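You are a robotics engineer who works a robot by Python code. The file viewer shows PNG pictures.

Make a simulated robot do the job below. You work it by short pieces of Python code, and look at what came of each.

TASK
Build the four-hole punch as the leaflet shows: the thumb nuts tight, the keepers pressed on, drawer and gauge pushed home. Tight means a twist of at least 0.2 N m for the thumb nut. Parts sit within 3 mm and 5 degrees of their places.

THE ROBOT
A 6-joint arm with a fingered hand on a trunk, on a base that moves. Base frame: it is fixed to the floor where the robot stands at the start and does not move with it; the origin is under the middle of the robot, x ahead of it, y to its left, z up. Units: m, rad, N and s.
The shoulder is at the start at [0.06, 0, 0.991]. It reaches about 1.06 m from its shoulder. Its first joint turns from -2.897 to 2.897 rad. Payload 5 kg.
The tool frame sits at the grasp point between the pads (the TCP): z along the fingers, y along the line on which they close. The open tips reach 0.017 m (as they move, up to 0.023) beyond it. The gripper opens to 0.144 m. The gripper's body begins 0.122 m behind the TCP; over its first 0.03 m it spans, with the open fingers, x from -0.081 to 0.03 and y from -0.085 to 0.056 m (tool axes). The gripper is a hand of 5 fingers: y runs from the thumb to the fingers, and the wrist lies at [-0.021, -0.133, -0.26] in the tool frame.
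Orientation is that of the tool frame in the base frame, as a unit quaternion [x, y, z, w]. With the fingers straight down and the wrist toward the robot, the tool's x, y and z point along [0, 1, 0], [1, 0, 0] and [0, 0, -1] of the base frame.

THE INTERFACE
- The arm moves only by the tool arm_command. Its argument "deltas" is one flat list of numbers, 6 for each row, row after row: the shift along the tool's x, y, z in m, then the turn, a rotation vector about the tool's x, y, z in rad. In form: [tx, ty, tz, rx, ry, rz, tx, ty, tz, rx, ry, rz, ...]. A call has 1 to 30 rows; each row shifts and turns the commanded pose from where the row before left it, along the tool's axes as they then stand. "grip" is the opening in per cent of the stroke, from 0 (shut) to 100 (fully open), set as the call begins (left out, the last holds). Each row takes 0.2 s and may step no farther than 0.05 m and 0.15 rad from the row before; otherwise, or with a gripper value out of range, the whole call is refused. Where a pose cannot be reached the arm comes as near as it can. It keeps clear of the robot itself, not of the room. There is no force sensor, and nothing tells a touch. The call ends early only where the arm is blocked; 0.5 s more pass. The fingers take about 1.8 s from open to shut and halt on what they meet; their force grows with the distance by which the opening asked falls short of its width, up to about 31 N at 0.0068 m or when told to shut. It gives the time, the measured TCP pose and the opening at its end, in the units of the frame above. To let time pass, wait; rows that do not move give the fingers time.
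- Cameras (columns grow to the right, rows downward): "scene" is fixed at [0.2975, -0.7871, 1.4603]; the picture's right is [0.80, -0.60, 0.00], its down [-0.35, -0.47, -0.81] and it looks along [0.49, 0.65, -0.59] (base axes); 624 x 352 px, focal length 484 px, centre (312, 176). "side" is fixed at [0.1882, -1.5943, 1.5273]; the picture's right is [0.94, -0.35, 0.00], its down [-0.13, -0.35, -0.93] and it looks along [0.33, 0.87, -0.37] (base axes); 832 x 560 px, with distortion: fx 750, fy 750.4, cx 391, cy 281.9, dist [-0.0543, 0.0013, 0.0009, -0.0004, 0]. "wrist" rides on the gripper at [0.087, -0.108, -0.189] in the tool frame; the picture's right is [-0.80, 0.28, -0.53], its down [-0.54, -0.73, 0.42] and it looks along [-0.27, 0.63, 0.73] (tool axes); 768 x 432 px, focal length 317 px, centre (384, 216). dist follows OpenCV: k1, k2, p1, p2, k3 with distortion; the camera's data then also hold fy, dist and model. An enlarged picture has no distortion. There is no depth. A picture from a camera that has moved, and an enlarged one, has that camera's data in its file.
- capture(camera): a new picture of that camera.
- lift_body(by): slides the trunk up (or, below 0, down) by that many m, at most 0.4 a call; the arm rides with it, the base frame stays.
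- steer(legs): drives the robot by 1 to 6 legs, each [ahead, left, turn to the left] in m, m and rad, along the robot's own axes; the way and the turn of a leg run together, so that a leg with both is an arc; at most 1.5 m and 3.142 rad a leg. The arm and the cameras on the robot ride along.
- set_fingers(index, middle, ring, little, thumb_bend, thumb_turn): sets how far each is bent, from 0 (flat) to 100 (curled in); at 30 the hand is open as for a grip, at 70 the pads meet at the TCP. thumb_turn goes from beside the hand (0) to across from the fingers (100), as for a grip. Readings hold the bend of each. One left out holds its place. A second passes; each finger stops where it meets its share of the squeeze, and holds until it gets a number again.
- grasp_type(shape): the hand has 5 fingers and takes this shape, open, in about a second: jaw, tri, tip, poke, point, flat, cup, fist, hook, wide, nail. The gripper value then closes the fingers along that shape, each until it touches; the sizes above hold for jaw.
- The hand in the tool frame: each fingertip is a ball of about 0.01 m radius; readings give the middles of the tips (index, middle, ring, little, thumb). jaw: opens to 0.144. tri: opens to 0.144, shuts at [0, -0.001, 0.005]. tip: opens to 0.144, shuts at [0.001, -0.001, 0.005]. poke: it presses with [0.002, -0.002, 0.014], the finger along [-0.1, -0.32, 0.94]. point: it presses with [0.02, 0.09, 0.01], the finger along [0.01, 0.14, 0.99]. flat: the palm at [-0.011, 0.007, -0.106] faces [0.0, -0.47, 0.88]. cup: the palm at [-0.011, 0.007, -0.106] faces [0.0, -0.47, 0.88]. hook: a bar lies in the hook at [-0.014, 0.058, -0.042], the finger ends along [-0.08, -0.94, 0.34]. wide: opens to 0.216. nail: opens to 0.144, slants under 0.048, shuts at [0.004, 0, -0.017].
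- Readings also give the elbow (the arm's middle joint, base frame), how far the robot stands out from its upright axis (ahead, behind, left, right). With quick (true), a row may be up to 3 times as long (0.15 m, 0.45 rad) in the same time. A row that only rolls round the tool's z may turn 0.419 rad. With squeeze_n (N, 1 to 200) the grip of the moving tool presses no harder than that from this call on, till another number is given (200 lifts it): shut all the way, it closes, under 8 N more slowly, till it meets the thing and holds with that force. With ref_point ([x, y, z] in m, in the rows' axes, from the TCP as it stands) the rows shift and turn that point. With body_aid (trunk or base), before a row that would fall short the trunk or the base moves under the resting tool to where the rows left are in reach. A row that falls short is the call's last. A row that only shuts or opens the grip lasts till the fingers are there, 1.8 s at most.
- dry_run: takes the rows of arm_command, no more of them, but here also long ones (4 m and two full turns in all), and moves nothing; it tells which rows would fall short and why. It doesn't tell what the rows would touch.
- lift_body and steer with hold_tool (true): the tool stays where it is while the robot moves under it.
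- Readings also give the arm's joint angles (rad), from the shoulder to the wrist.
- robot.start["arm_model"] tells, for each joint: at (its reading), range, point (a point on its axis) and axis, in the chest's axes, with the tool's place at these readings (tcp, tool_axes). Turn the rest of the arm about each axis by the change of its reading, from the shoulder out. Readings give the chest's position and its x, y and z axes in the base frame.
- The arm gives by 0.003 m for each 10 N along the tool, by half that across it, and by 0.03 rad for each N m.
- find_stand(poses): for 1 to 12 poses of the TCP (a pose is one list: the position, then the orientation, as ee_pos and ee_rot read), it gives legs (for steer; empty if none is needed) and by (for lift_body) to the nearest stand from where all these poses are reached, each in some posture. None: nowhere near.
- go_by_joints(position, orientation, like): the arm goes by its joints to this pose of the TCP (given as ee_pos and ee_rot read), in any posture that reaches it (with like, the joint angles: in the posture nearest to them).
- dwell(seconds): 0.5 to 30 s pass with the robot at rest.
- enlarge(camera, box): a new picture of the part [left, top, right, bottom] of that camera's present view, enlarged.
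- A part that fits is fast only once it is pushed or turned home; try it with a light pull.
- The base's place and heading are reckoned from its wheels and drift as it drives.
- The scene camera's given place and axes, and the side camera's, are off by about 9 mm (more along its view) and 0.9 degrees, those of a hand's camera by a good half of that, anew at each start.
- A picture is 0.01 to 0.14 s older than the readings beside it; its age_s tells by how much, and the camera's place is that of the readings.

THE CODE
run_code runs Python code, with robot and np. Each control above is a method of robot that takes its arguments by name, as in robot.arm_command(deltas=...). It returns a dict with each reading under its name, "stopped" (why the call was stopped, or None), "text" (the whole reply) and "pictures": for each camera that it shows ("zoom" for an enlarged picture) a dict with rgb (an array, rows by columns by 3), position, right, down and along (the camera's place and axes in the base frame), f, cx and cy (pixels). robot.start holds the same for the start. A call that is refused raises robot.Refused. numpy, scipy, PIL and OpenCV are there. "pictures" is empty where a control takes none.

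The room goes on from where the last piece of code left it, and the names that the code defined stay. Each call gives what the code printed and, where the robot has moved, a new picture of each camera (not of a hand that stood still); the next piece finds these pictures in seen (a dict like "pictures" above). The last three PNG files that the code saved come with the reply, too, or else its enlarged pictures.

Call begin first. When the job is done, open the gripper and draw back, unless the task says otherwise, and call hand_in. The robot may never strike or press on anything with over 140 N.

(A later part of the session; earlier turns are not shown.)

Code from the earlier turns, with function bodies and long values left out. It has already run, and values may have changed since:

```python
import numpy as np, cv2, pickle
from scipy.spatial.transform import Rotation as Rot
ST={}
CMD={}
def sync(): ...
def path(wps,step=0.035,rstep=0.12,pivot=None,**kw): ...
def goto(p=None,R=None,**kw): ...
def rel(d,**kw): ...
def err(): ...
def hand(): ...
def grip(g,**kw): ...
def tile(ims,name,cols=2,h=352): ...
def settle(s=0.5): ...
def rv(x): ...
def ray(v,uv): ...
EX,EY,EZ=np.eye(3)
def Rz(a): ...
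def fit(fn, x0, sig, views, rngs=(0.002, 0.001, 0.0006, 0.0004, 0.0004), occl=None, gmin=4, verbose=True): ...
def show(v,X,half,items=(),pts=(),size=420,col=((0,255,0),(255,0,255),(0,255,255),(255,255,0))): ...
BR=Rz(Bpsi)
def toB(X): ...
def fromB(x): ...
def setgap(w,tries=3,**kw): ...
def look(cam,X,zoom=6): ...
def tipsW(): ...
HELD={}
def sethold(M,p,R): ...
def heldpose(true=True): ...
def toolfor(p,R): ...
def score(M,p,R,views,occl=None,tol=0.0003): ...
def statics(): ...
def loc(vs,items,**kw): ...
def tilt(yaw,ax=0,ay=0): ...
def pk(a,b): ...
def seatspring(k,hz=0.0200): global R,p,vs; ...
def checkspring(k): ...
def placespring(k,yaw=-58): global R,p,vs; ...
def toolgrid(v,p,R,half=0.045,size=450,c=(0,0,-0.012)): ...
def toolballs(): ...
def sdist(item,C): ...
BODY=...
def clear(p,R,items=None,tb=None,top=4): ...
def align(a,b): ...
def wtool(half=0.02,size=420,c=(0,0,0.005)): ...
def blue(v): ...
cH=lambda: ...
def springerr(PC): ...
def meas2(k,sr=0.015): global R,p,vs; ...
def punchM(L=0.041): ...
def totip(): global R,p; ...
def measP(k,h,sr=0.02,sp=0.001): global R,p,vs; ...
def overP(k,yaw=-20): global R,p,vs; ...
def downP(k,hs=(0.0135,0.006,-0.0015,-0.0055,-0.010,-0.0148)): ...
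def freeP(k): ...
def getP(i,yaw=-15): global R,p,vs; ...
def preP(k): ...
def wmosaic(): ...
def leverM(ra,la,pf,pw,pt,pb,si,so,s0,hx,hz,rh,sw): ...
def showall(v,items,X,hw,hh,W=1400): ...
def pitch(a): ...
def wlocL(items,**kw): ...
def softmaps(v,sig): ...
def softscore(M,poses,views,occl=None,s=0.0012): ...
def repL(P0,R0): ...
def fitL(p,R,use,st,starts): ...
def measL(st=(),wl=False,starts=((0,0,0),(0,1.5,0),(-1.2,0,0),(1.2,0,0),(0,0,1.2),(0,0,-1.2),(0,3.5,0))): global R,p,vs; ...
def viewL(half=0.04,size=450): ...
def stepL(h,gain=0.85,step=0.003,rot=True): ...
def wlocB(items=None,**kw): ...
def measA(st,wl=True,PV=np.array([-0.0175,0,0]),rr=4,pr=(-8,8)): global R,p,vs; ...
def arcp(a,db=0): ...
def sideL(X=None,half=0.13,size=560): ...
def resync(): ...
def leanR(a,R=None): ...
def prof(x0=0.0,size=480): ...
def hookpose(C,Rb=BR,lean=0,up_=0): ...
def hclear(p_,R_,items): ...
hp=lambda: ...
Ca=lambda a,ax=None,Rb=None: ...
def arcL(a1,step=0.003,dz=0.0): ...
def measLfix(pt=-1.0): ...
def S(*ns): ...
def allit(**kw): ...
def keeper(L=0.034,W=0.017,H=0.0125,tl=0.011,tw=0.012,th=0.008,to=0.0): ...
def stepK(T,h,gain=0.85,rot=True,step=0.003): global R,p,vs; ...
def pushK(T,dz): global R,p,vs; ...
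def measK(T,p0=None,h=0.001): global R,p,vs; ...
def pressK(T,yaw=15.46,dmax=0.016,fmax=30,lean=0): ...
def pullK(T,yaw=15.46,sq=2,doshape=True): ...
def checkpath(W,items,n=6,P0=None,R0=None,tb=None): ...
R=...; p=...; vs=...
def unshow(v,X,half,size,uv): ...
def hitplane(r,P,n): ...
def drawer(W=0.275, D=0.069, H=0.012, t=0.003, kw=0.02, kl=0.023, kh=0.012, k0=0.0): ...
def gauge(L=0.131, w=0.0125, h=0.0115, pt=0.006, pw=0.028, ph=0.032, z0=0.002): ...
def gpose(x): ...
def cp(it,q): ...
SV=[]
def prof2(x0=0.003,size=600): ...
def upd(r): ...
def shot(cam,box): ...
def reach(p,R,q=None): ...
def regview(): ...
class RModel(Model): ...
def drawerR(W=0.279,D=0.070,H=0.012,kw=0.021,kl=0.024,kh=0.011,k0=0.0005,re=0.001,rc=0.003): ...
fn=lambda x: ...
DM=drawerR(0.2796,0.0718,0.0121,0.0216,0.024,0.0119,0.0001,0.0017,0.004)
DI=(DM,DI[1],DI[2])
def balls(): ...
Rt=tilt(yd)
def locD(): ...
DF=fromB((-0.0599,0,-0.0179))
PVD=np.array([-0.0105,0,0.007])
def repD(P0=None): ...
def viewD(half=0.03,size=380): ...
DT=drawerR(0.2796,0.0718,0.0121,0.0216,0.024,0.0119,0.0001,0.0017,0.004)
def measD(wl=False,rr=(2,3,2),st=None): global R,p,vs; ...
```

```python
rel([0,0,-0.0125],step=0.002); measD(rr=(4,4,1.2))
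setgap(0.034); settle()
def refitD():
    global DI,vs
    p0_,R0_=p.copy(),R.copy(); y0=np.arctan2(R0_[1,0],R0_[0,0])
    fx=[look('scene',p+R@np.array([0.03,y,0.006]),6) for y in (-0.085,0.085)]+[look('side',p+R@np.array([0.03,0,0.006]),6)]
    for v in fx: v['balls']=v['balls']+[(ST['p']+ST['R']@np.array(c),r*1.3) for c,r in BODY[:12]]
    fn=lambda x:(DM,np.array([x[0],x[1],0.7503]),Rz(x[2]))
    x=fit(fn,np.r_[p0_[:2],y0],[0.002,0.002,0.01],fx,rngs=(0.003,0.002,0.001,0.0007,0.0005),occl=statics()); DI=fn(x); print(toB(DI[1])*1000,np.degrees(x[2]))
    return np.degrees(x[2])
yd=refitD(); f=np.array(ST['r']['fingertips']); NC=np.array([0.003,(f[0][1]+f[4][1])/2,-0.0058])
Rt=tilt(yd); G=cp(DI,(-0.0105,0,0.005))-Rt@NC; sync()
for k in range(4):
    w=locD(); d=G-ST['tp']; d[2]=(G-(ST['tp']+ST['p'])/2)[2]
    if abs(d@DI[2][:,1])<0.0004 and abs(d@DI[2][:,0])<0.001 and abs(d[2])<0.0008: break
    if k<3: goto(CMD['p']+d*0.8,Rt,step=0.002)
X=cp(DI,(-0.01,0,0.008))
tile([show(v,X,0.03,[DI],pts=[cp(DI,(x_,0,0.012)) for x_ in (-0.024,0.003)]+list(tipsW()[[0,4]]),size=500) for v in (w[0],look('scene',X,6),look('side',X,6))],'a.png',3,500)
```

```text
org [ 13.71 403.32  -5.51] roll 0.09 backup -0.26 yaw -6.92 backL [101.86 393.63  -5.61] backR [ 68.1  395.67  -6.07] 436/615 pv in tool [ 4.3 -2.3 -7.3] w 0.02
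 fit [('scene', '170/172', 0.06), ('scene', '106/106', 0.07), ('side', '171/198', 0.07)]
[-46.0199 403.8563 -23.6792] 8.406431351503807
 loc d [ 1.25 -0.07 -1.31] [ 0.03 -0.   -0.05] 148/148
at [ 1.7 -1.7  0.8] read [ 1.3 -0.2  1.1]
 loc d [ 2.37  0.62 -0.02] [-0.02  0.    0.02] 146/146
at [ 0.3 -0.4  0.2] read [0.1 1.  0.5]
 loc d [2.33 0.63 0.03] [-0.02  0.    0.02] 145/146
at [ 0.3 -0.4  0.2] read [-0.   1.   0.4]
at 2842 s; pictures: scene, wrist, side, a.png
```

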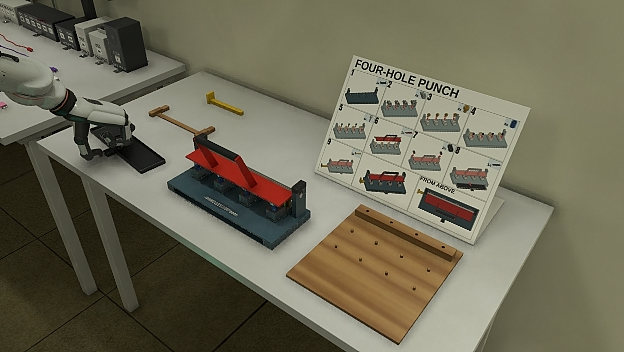

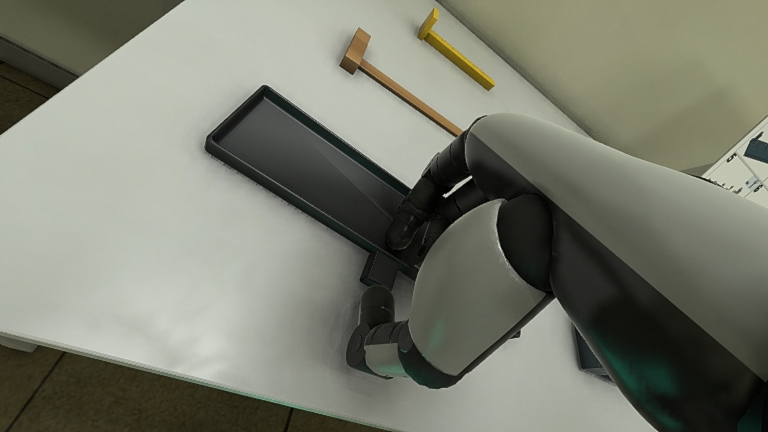

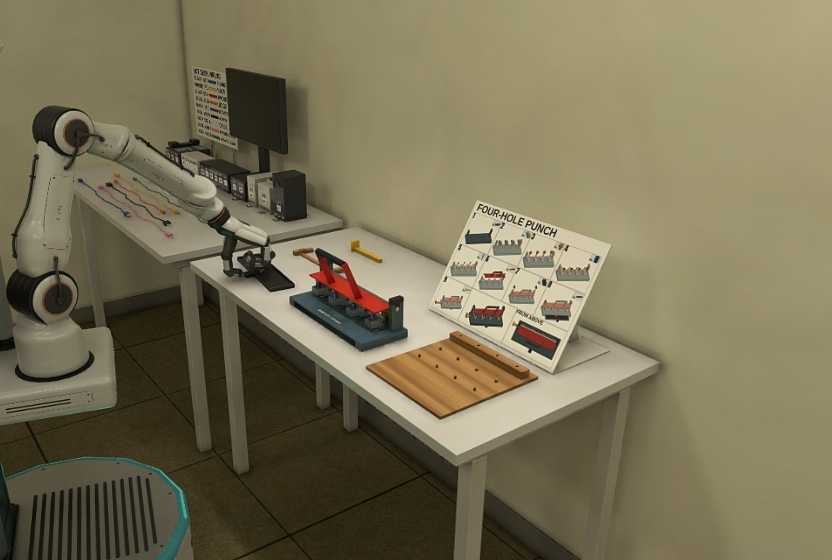

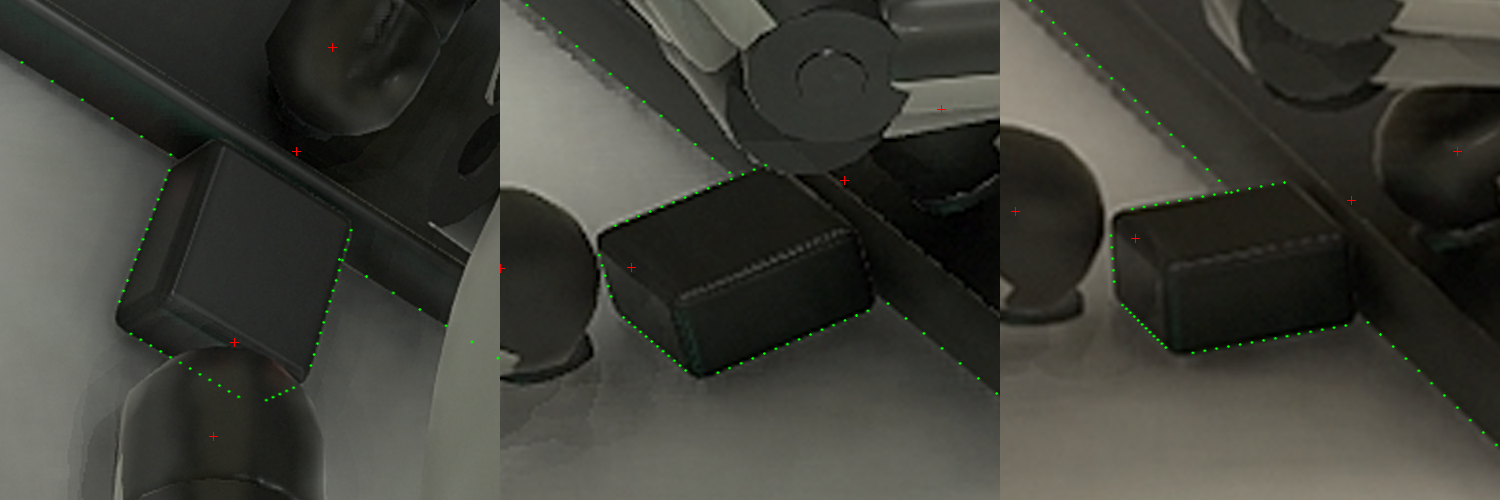

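```python
grip(0,squeeze_n=25); settle(1); hand(); ST.update(tp=ST['p'].copy(),tR=ST['R'].copy()); sethold(*DI)
measD()
rel([0,0,0.007],step=0.002); measD(rr=(2.4,5,1.2))
rel([0,0,0.007],step=0.002); measD(rr=(3.2,5,1.2)); settle(4); measD(rr=(2,3,0.8)); hand()
tile(viewD(),'a.png',3,380)
```

```text
w 0.0197 bend [73.0, 100.0, 100.0, 100.0, 49.0, 100.0] idx [0.0046, 0.0191, -0.0163] mid [-0.0128, -0.0042, -0.082] th [0.0025, -0.0235, -0.0175]
org [ 13.06 404.01  -5.69] roll -0.01 backup 0.06 yaw -7.47 backL [102.47 393.46  -5.65] backR [ 66.02 395.84  -5.58] 511/621 pv in tool [ 2.5 -1.  -7. ] w 0.0197
org [ 12.78 404.4    0.44] roll -0.94 backup 0.17 yaw -7.61 backL [102.51 393.61  -1.65] backR [ 65.38 396.13   2.94] 518/626 pv in tool [ 2.8 -1.6 -6.2] w 0.019
org [ 13.03 404.4    7.41] roll -1.35 backup 0.10 yaw -7.71 backL [102.99 393.43   4.24] backR [ 65.36 396.05  10.82] 437/638 pv in tool [ 2.  -1.1 -7. ] w 0.019
org [ 13.04 404.41   7.35] roll -1.34 backup 0.09 yaw -7.70 backL [102.98 393.45   4.21] backR [ 65.4  396.07  10.73] 432/640 pv in tool [ 2. -1. -7.] w 0.019
w 0.019 bend [73.0, 100.0, 100.0, 100.0, 49.0, 100.0] idx [0.0046, 0.0191, -0.0163] mid [-0.0122, -0.0028, -0.0843] th [0.0025, -0.0235, -0.0175]
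at 2853 s; pictures: scene, wrist, side, a.png
```

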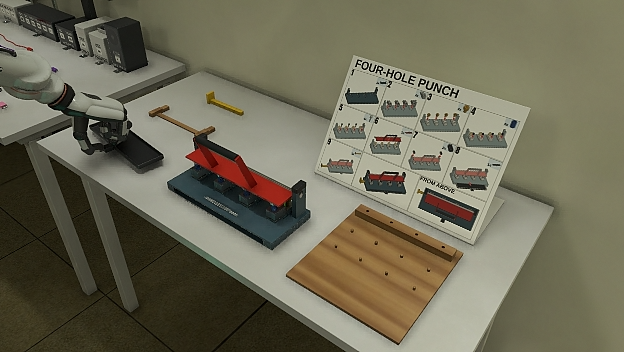

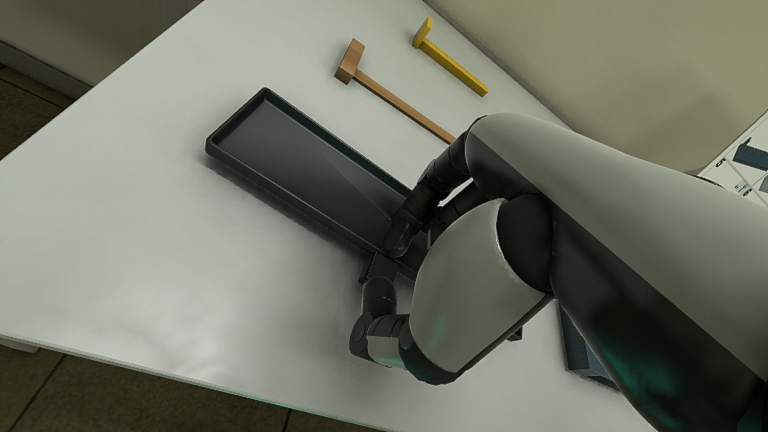

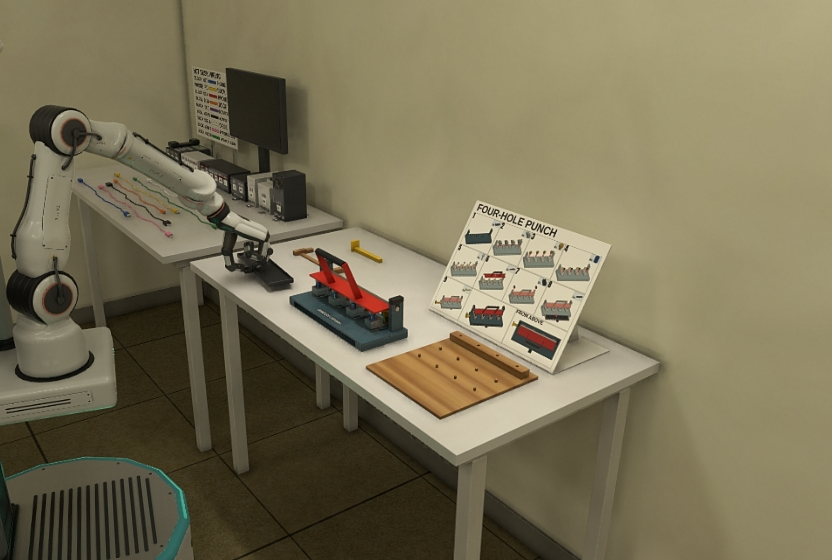

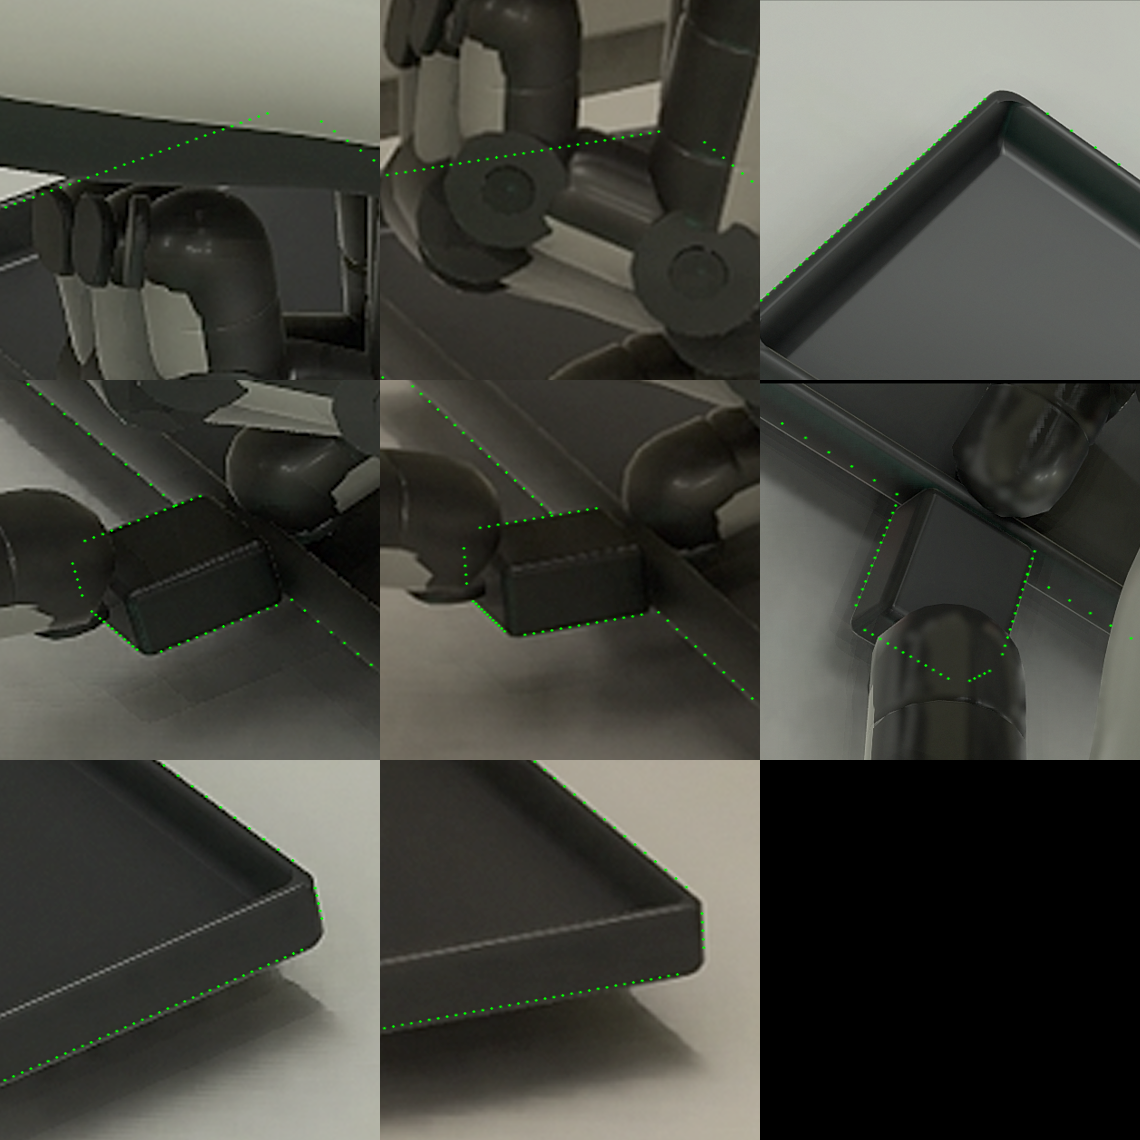

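```python
sync()
W=[toolfor(DF+BR@np.array(x)/1000,BR@rv(np.radians([0,0,y]))) for x,y in (((-40,402,6),-3),((-87,385,5),0),((-87,200,4),0),((-86,0,2),0))]
checkpath(W,allit())
path(W[:2],step=0.008,rstep=0.03); measD(rr=(2,2,1.2))
if ST['score'][0]>0.5*ST['score'][1]:
    W=[toolfor(DF+BR@np.array(x)/1000,BR) for x in ((-87,200,4),(-86,0,2))]
    path(W,step=0.012,rstep=0.03); measD(wl=True,rr=(2,2,1.2)); resync()
tile(viewD(),'a.png',3,380)
```

```text
(16.9, 'table', (5, 19, -16)) err 0.0000 [-0.59  0.04  0.    2.19 -0.71  0.41  0.78]
(15.9, 'table', (5, 19, -16)) err 0.0000 [-0.56 -0.1   0.    2.34 -0.61  0.36  0.66]
(14.9, 'table', (5, 19, -16)) err 0.0000 [-0.03 -0.11  0.    2.35  0.47  0.37 -0.82]
(12.9, 'table', (5, 19, -16)) err 0.0000 [ 0.43  0.14  0.    2.08  0.66  0.67 -1.5 ]
org [-87.39 384.83   5.41] roll -0.33 backup -0.55 yaw 1.29 backL [-18.75 386.4    3.91] backR [-12.47 386.48   5.53] 493/588 pv in tool [ 2.8 -1.1 -6.9] w 0.0188
org [-86.54  -0.05   2.72] roll -0.53 backup 0.25 yaw -1.55 backL [-10.98  -2.05   1.74] backR [-18.55  -1.94   4.31] 415/463 pv in tool [ 3.7 -1.6 -6.7] w 0.0188
at 2865 s; pictures: scene, wrist, side, a.png
```

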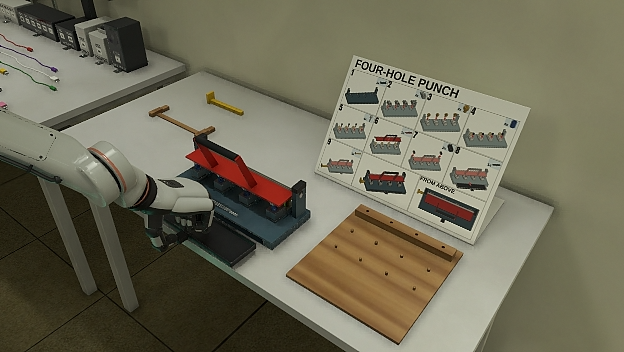

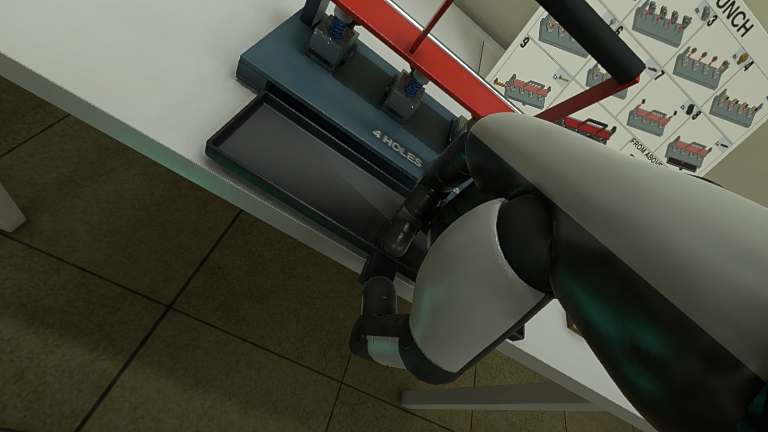

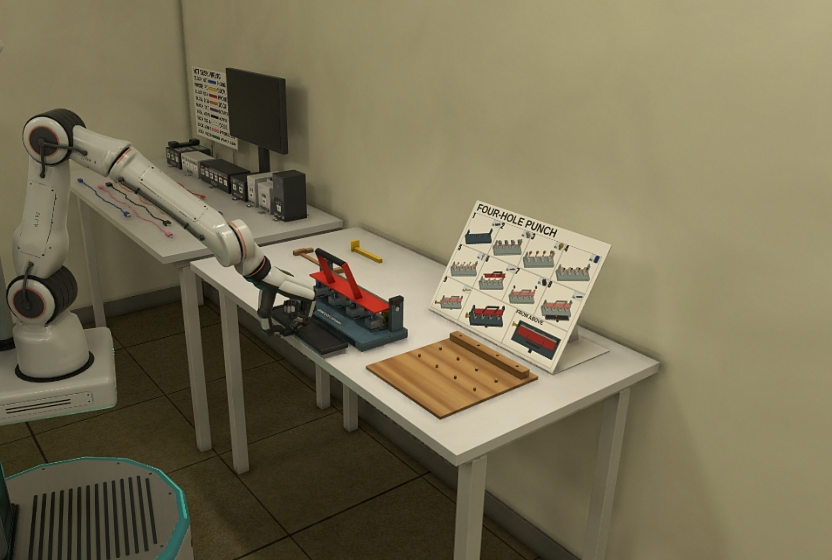

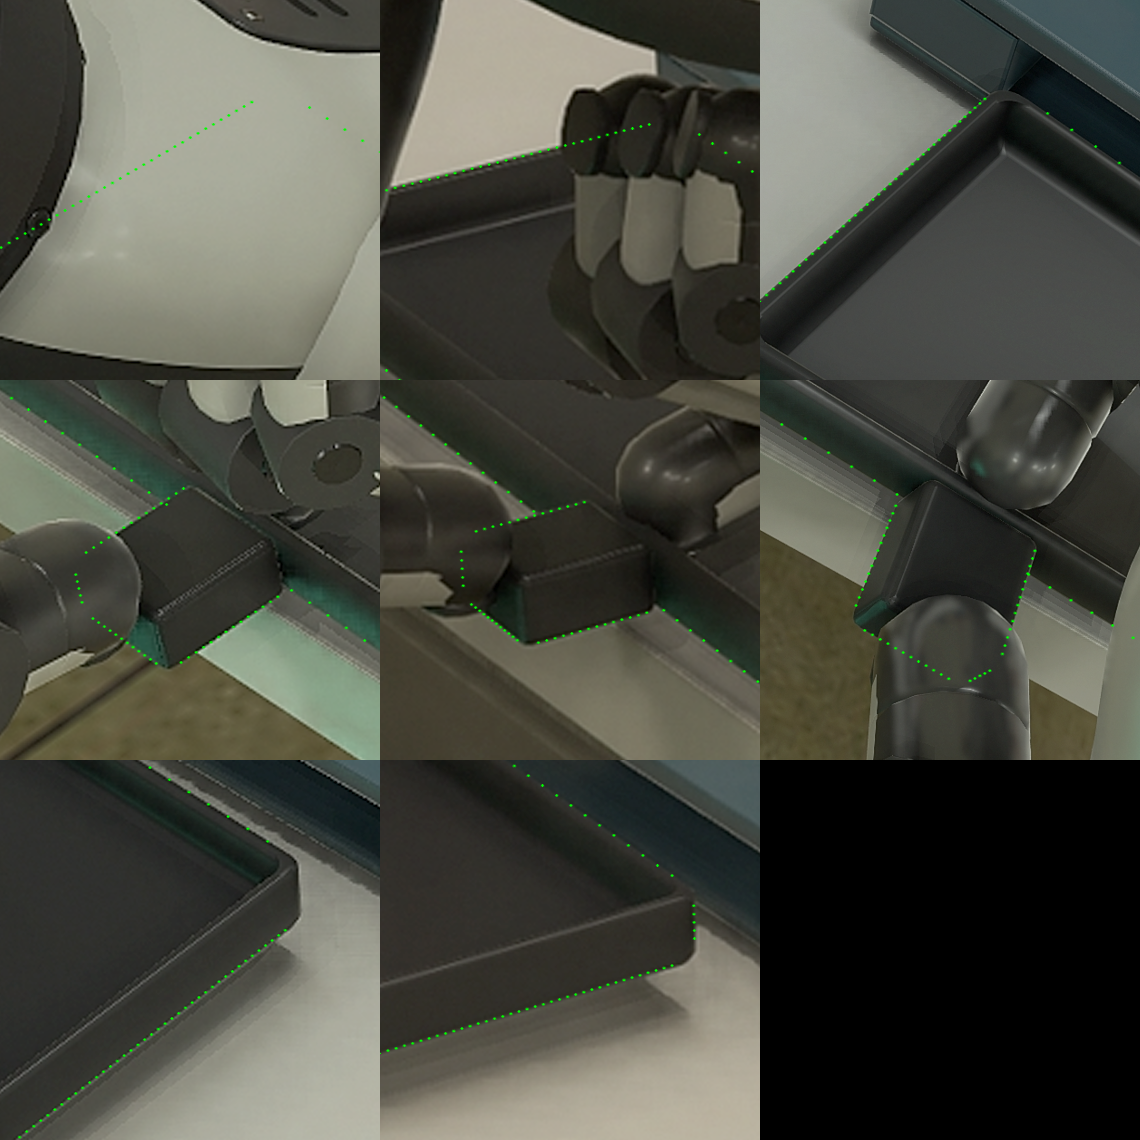

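```python
for k,uvs in ((0,((318,262),(336,368))),(1,((319,249),(322,377))),(2,((268,230),(274,333))),(3,((278,221),(278,348)))):
    v,X=SV[k]; print(v['cam'],[(toB(hitplane(ray(v,unshow(v,X,0.03,600,uv)),fromB((-0.0599,0,0)),BR[:,0]))*1000).round(1) for uv in uvs])
QR=np.array([0.0718,-0.1398,0]); QL=np.array([0.0718,0.1398,0])
def moveD(bR,lR,zR,roll,pit,yaw,gain=0.85,rg=0.7,step=0.003,rot=True):
    # aim: right back corner at (bR,lR,zR) mm from its place at the mouth
    Rt=BR@rv(np.radians([0,0,yaw]))@rv(np.radians([roll,-pit,0])); Ct=DF+BR@(np.array([bR,lR-139.8,zR])/1000)
    D=rv(Rot.from_matrix(Rt@R.T).as_rotvec()*rg) if rot else np.eye(3); C=p+R@QR
    goto(C+(Ct-C)*gain+D@(CMD['p']-C),D@CMD['R'],step=step,rstep=0.02); o=measD(wl=True,rr=(1.2,2,1.2)); resync(); return o
o=moveD(-7,1.0,0.5,0,0,1.8,rg=0.9)
o=moveD(-3,0.6,0.0,0,0,1.8)
tile(viewD(0.022),'a.png',3,380)
```

```text
scene [array([-59.9, 140.7,  -5.2]), array([-59.9, 141.2, -18.9])]
side [array([-59.9, 140.8,  -5. ]), array([-59.9, 141.3, -19.1])]
scene [array([ -59.9, -141. ,   -4.8]), array([ -59.9, -141. ,  -19.1])]
side [array([ -59.9, -141. ,   -4.9]), array([ -59.9, -140.8,  -19.1])]
org [-83.34  -1.67   0.86] roll 0.06 backup -0.07 yaw 1.26 backL [-14.63  -0.12   0.94] backR [-8.48 -0.06  0.63] 383/435 pv in tool [ 3.8 -1.6 -6.8] w 0.0188
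org [-78.76  -2.37  -0.2 ] roll -0.52 backup -0.44 yaw 1.27 backL [-10.08  -0.82  -2.02] backR [-3.88 -0.74  0.5 ] 309/432 pv in tool [ 3.6 -1.4 -6.6] w 0.0188
at 2868 s; pictures: scene, wrist, side, a.png
```

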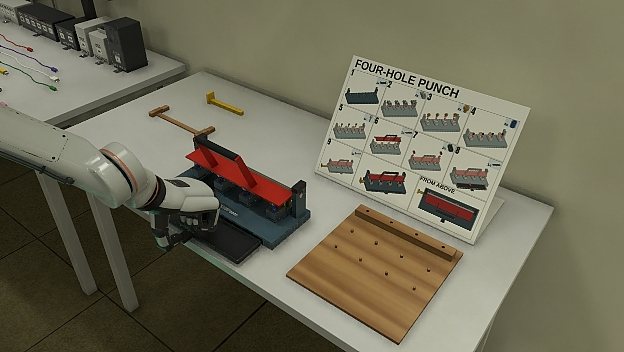

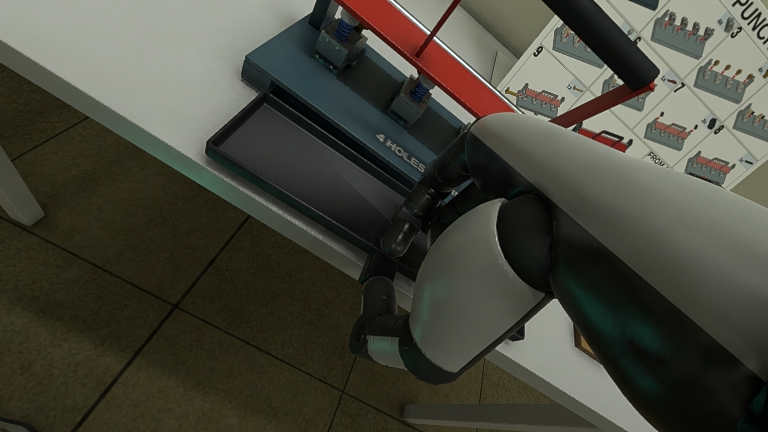

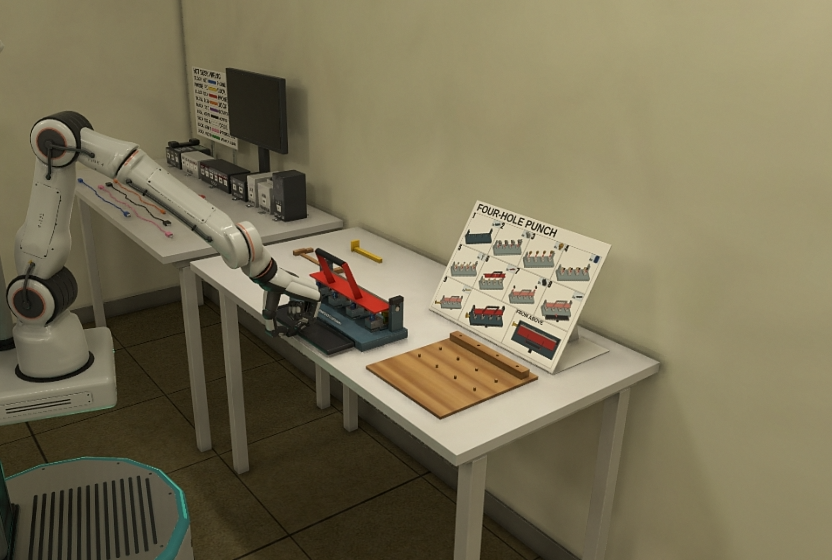

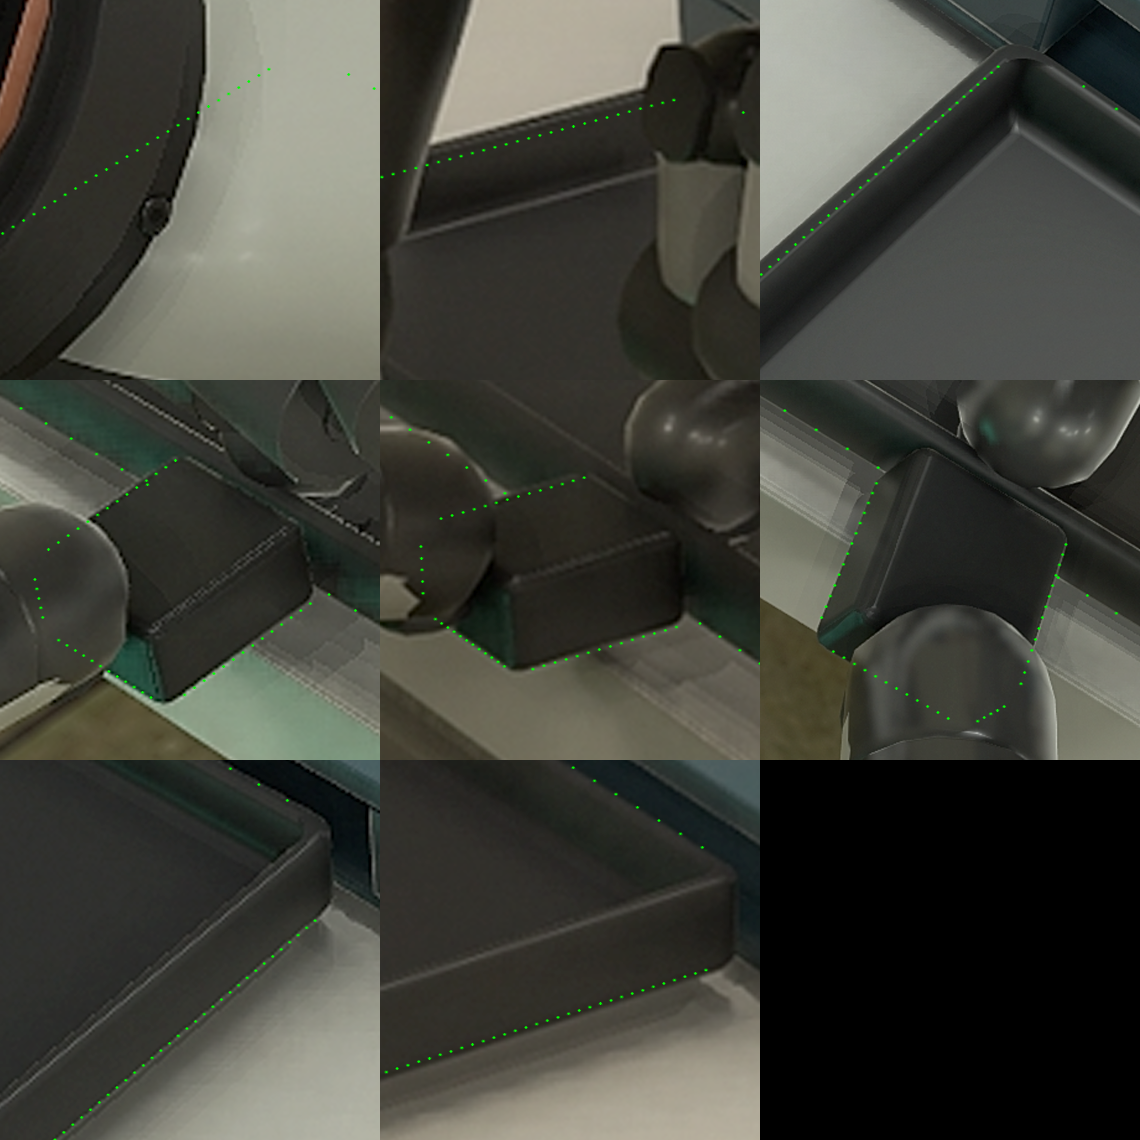

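```python
DF=fromB((-0.0599,0,-0.01805))
def measD(wl=True,starts=((0,0,0),(0.5,0,0),(-0.5,0,0),(0,0,0.5),(0,0,-0.5),(0.5,-0.6,0),(-0.5,0.6,0),(0,1,0),(0,-1,0),(0,0,1.2),(0,0,-1.2)),good=0.85):
    global vs,p,R
    settle(); p,R=heldpose(False); st=statics()
    fx=[look('scene',p+R@np.array([0.03,y,0.006]),6) for y in (-0.085,)]+[look('side',p+R@np.array([0.03,0,0.006]),6)]
    for v in fx: v['balls']=v['balls']+[(ST['p']+ST['R']@np.array(c),r*1.3) for c,r in BODY[:12]]
    w=[look('wrist',p+R@np.array(q),3) for q in ((0,0.02,0.006),(0.035,0.12,0.006))]
    ex=[shot('wrist',[200,0,456,144])]; ex[0]['balls']=balls()
    loc(w+ex,st,occl=[(DM,p,R)],verbose=False); p,R=heldpose()
    use=fx+w; c=p+R@PVD; best=None
    for s_ in starts:
        R1=rv(BR@np.radians(s_))@R
        fn=lambda x:(DM,c+x[:3]-R1@rv(x[3:])@PVD,R1@rv(x[3:]))
        x=fit(fn,np.zeros(6),np.r_[[0.0007]*3,[0.008]*3],use,rngs=(0.001,0.0007,0.0005),occl=st,verbose=False); s=score(*fn(x),use,st)
        if best is None or s[0]/s[1]>best[0][0]/best[0][1]: best=(s,fn(x)[1:])
        if s[0]>good*s[1]: break
    ST['score']=best[0]; p,R=best[1]; sethold(DM,p,R); vs=use
    return repD()
def moveD(bR,lR,zR,roll,pit,yaw,gain=0.85,rg=0.7,step=0.003,rot=True):
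    Rt=BR@rv(np.radians([0,0,yaw]))@rv(np.radians([roll,-pit,0])); Ct=DF+BR@(np.array([bR,lR-139.8,zR])/1000)
    D=rv(Rot.from_matrix(Rt@R.T).as_rotvec()*rg) if rot else np.eye(3); C=p+R@QR
    goto(C+(Ct-C)*gain+D@(CMD['p']-C),D@CMD['R'],step=step,rstep=0.02); o=measD(); resync(); return o
o=measD(); resync()
def viewD(half=0.025,size=450):
    X=fromB((-0.062,-0.137,-0.012)); o=[show(look(c,X,6),X,half,[(DM,p,R)],size=size) for c in ('scene','side')]
    X=fromB((-0.064,0.137,-0.012)); v=look('wrist',X,6); v['d']=vs[-1].get('d'); o.append(show(v,X,half,[(DM,p,R)],size=size))
    return o
tile(viewD(),'a.png',3,450)
```

```text
org [-79.02  -2.05   0.23] roll 0.03 backup -0.27 yaw 1.73 backL [-11.47   0.05  -0.03] backR [-3.04  0.18 -0.2 ] 398/424 pv in tool [ 3.9 -1.6 -6.8] w 0.0188
at 2868 s; pictures: scene, wrist, side, a.png
```

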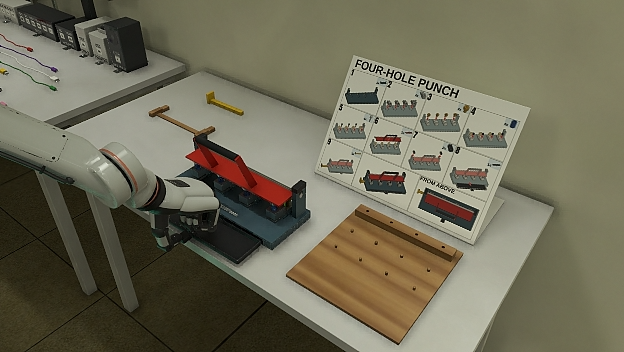

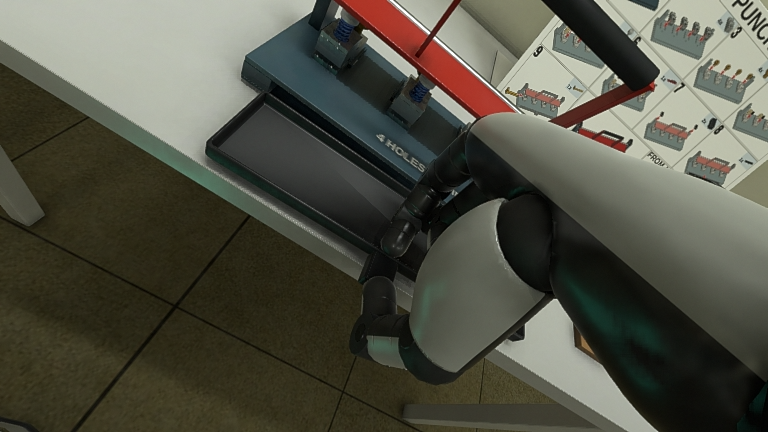

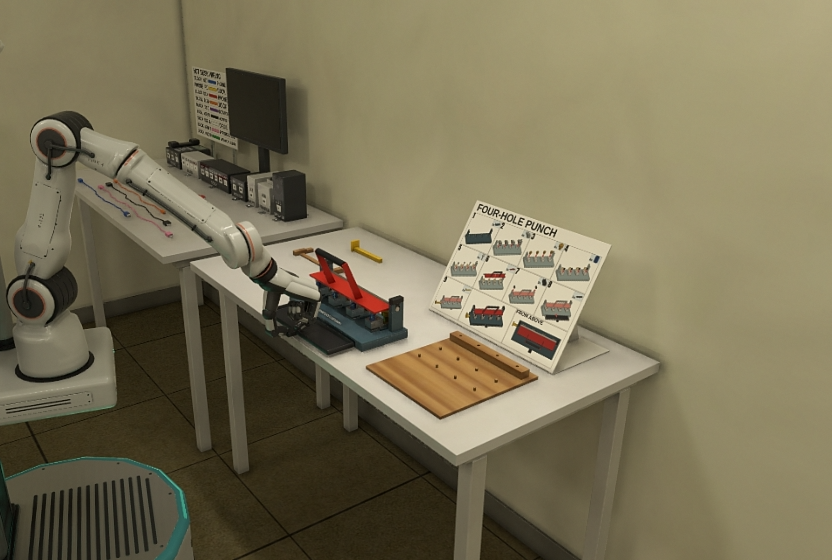

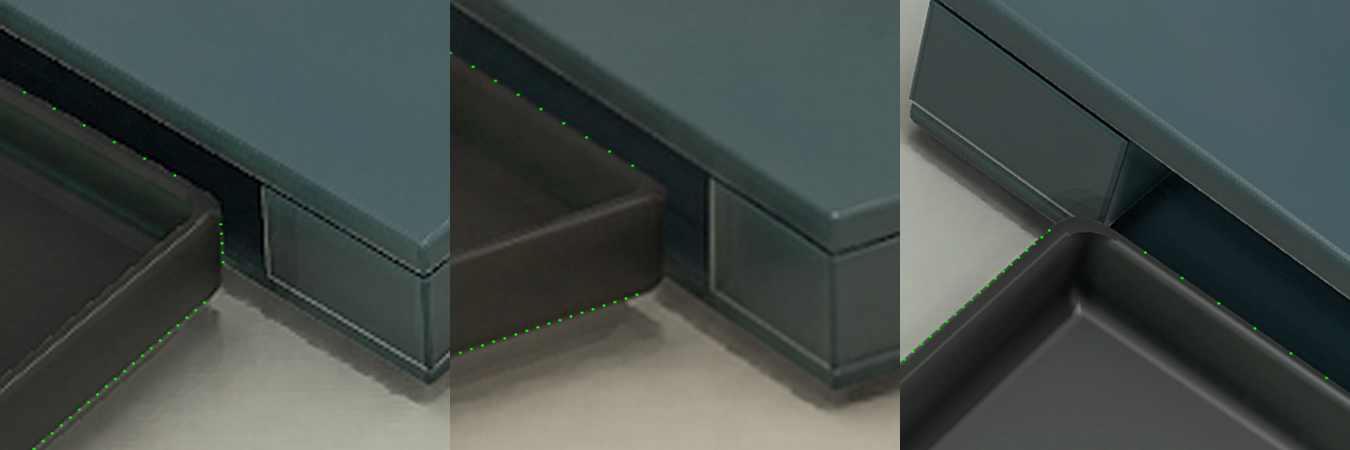

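```python
def advD(db,dyaw=0.0,g=0.6,zt=0.0):
    global o
    org,ang,cs=o; mid=(cs[0]+cs[1])/2; b0=mid[0]
    D=rv(EZ*np.radians(dyaw)); C=p+R@np.array([0.0718,0,0])
    goto(C+BR@np.array([db,-mid[1]*g,(zt-mid[2])*g])/1000+D@(CMD['p']-C),D@CMD['R'],step=0.002,rstep=0.01); o=measD(); lag=err()[0]@BR; resync()
    b1=(o[2][0][0]+o[2][1][0])/2; ok=abs(b1-b0-db)<1.8 and ST['score'][0]>0.6*ST['score'][1] and ST['r']['gripper_width']>0.016
    if not ok: print('check: moved',round(b1-b0,1),'lag',lag.round(1))
    return ok
for db in (5,4,4):
    if not advD(db): break
tile(viewD(),'a.png',3,450)
```

```text
org [-73.85  -1.72  -0.73] roll -0.54 backup -0.73 yaw 0.28 backL [-2.75 -1.39 -2.97] backR [-1.37 -1.37 -0.32] 387/422 pv in tool [ 4.1 -1.2 -6.3] w 0.0187
org [-72.    -1.52  -0.79] roll -1.36 backup -0.66 yaw 0.09 backL [-0.43 -1.47 -4.94] backR [ 0.01 -1.39  1.71] 376/420 pv in tool [ 4.1 -1.4 -5.8] w 0.0179
check: moved 1.8 lag [-0.6 -1.  -0. ]
at 2871 s; pictures: scene, wrist, side, a.png
```

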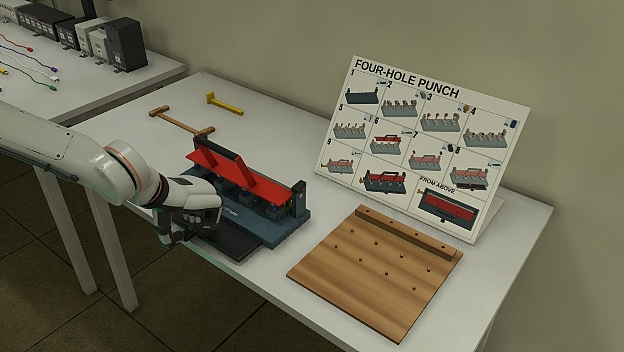

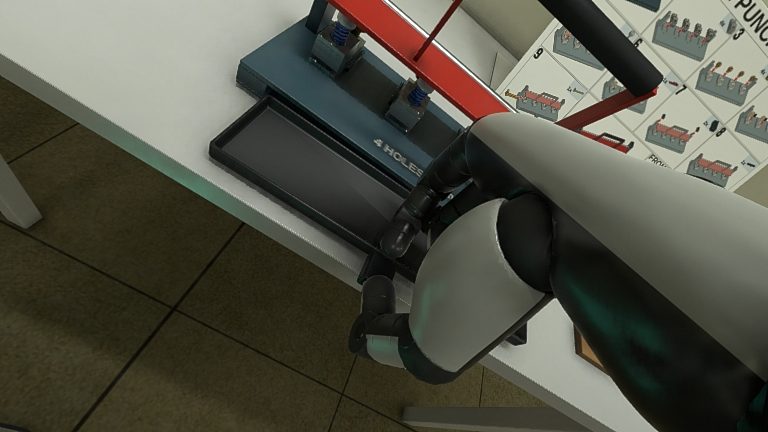

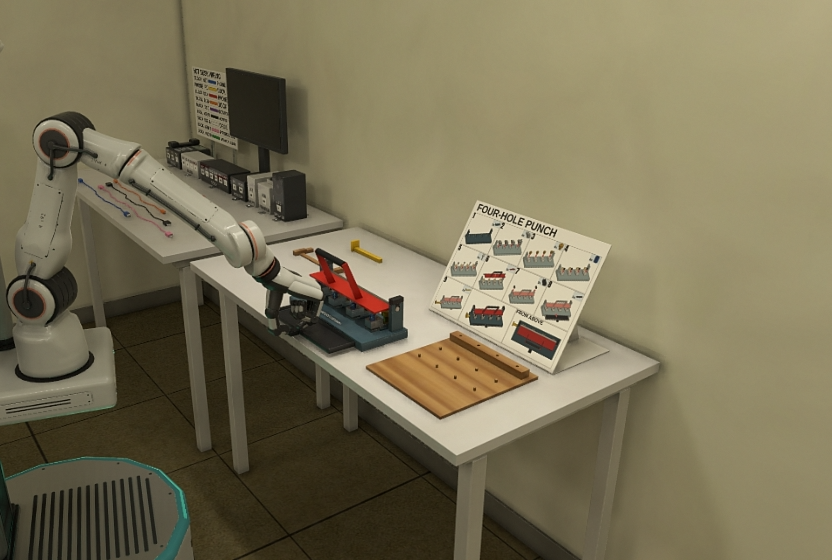

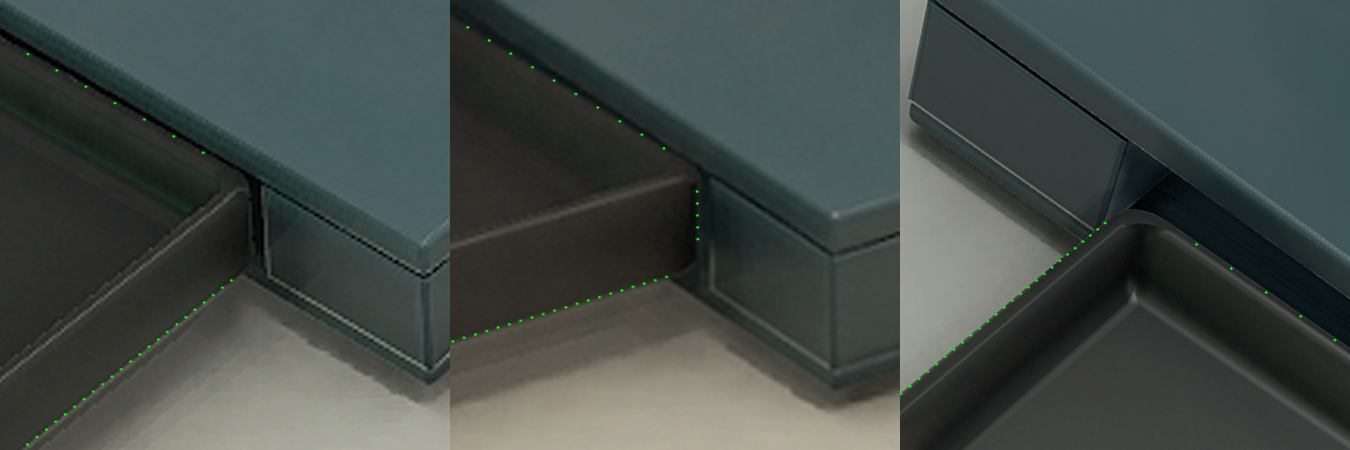

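```python
def handang():
    return np.degrees(Rot.from_matrix(ST['tR']@tilt(15.46).T).as_rotvec())@BR
_repD=repD
def repD(P0=None):
    o=_repD(P0); print('     hand',handang().round(2),'rel',(np.degrees(Rot.from_matrix(HELD['R']@(tilt(15.46).T@BR).T).as_rotvec())).round(2)); return o
repD()
goto(CMD['p']+BR@np.array([-0.012,0.001,0.0015]),step=0.002); o=measD(); resync()
o=moveD(-4,1.5,0.0,0,0,3.0,rg=0.9,gain=0.9)
o=moveD(-2,1.5,0.0,0,0,3.0,rg=0.6,gain=0.8)
tile(viewD(),'a.png',3,450)
```

```text
org [-72.    -1.52  -0.79] roll -1.36 backup -0.66 yaw 0.09 backL [-0.43 -1.47 -4.94] backR [ 0.01 -1.39  1.71] 376/420 pv in tool [ 4.1 -1.4 -5.8] w 0.0179
     hand [ 2.32 -0.22  2.31] rel [ 0.92 -3.67  2.24]
org [-82.55  -1.17   1.65] roll -1.90 backup -0.90 yaw 2.27 backL [-16.34   1.45  -4.12] backR [-5.28  1.82  5.17] 364/415 pv in tool [ 3.5 -1.6 -5.8] w 0.018
     hand [ 2.36 -0.17  2.39] rel [ 1.12 -4.26  0.15]
org [-83.07  -2.58   0.32] roll -0.61 backup -0.22 yaw 3.30 backL [-19.44   1.31  -1.44] backR [-3.35  1.79  1.54] 350/407 pv in tool [ 3.4 -1.6 -5.7] w 0.018
     hand [ 3.87 -1.04  3.24] rel [ 1.37 -4.45 -0.05]
org [-81.16  -2.45  -0.41] roll -0.35 backup -0.01 yaw 3.28 backL [-17.49   1.43  -1.26] backR [-1.47  1.9   0.42] 374/408 pv in tool [ 3.5 -1.5 -5.6] w 0.018
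     hand [ 4.22 -1.35  3.24] rel [ 1.47 -4.52 -0.05]
at 2876 s; pictures: scene, wrist, side, a.png
```

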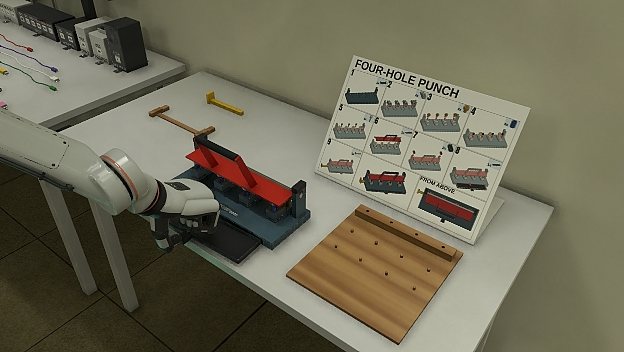

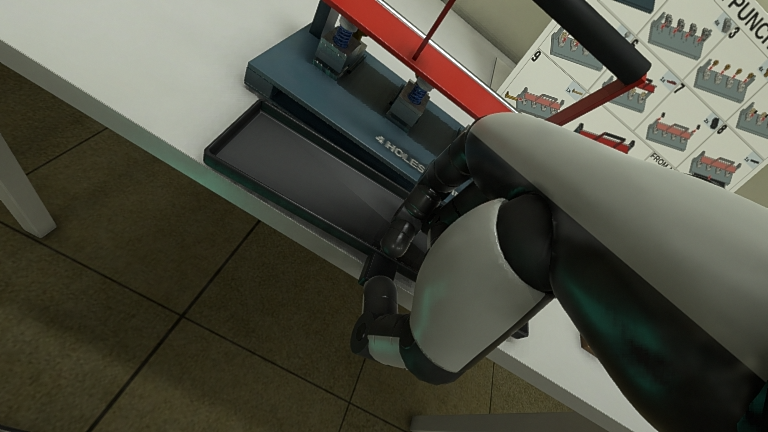

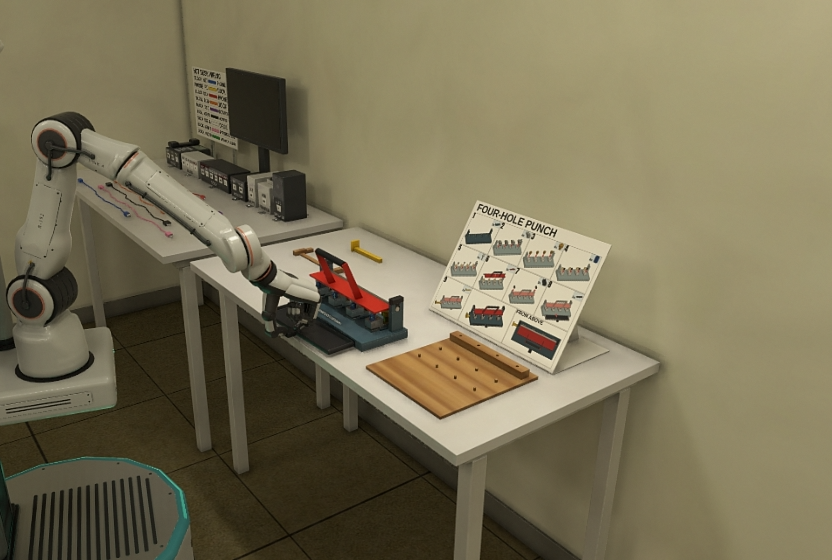

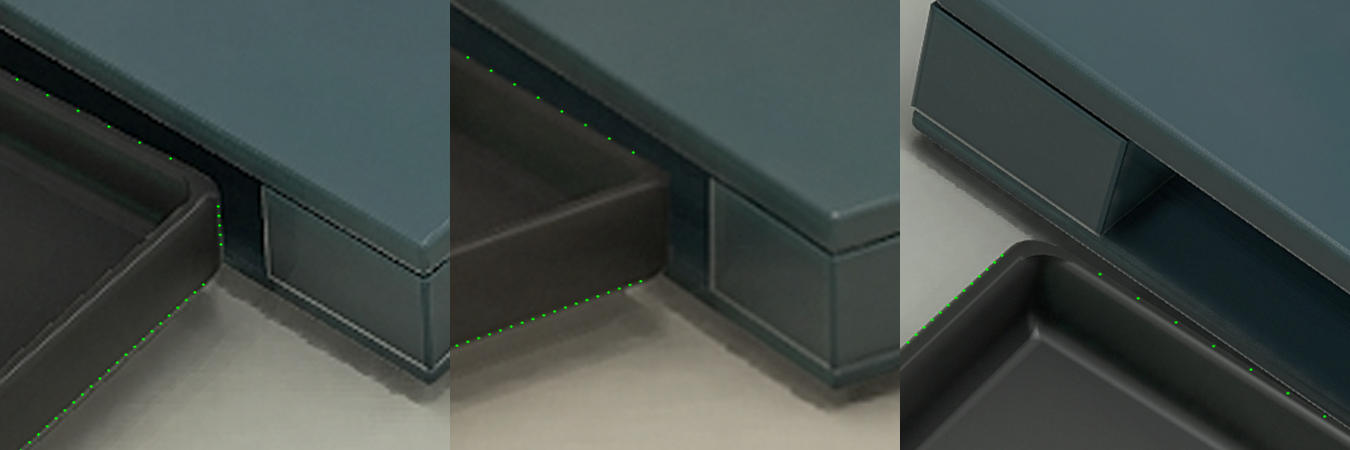

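```python
def stepD(db,dl=0,dz=0,roll=0,yaw=0,piv=None,step=0.001):
    global o
    C=p+R@(QR if piv is None else piv); D=rv(BR@np.radians([roll,0,yaw]))
    goto(C+BR@np.array([db,dl,dz])/1000+D@(CMD['p']-C),D@CMD['R'],step=step,rstep=0.01); o=measD(); resync(); return o
stepD(4,0,-0.2)
tile(viewD(),'a.png',3,450)
```

```text
org [-77.02  -2.06  -0.49] roll -0.43 backup -0.04 yaw 3.29 backL [-13.37   1.82  -1.59] backR [2.68 2.29 0.51] 367/389 pv in tool [ 3.5 -1.5 -5.6] w 0.018
     hand [ 4.21 -1.34  3.25] rel [ 1.51 -4.6  -0.04]
at 2878 s; pictures: scene, wrist, side, a.png
```

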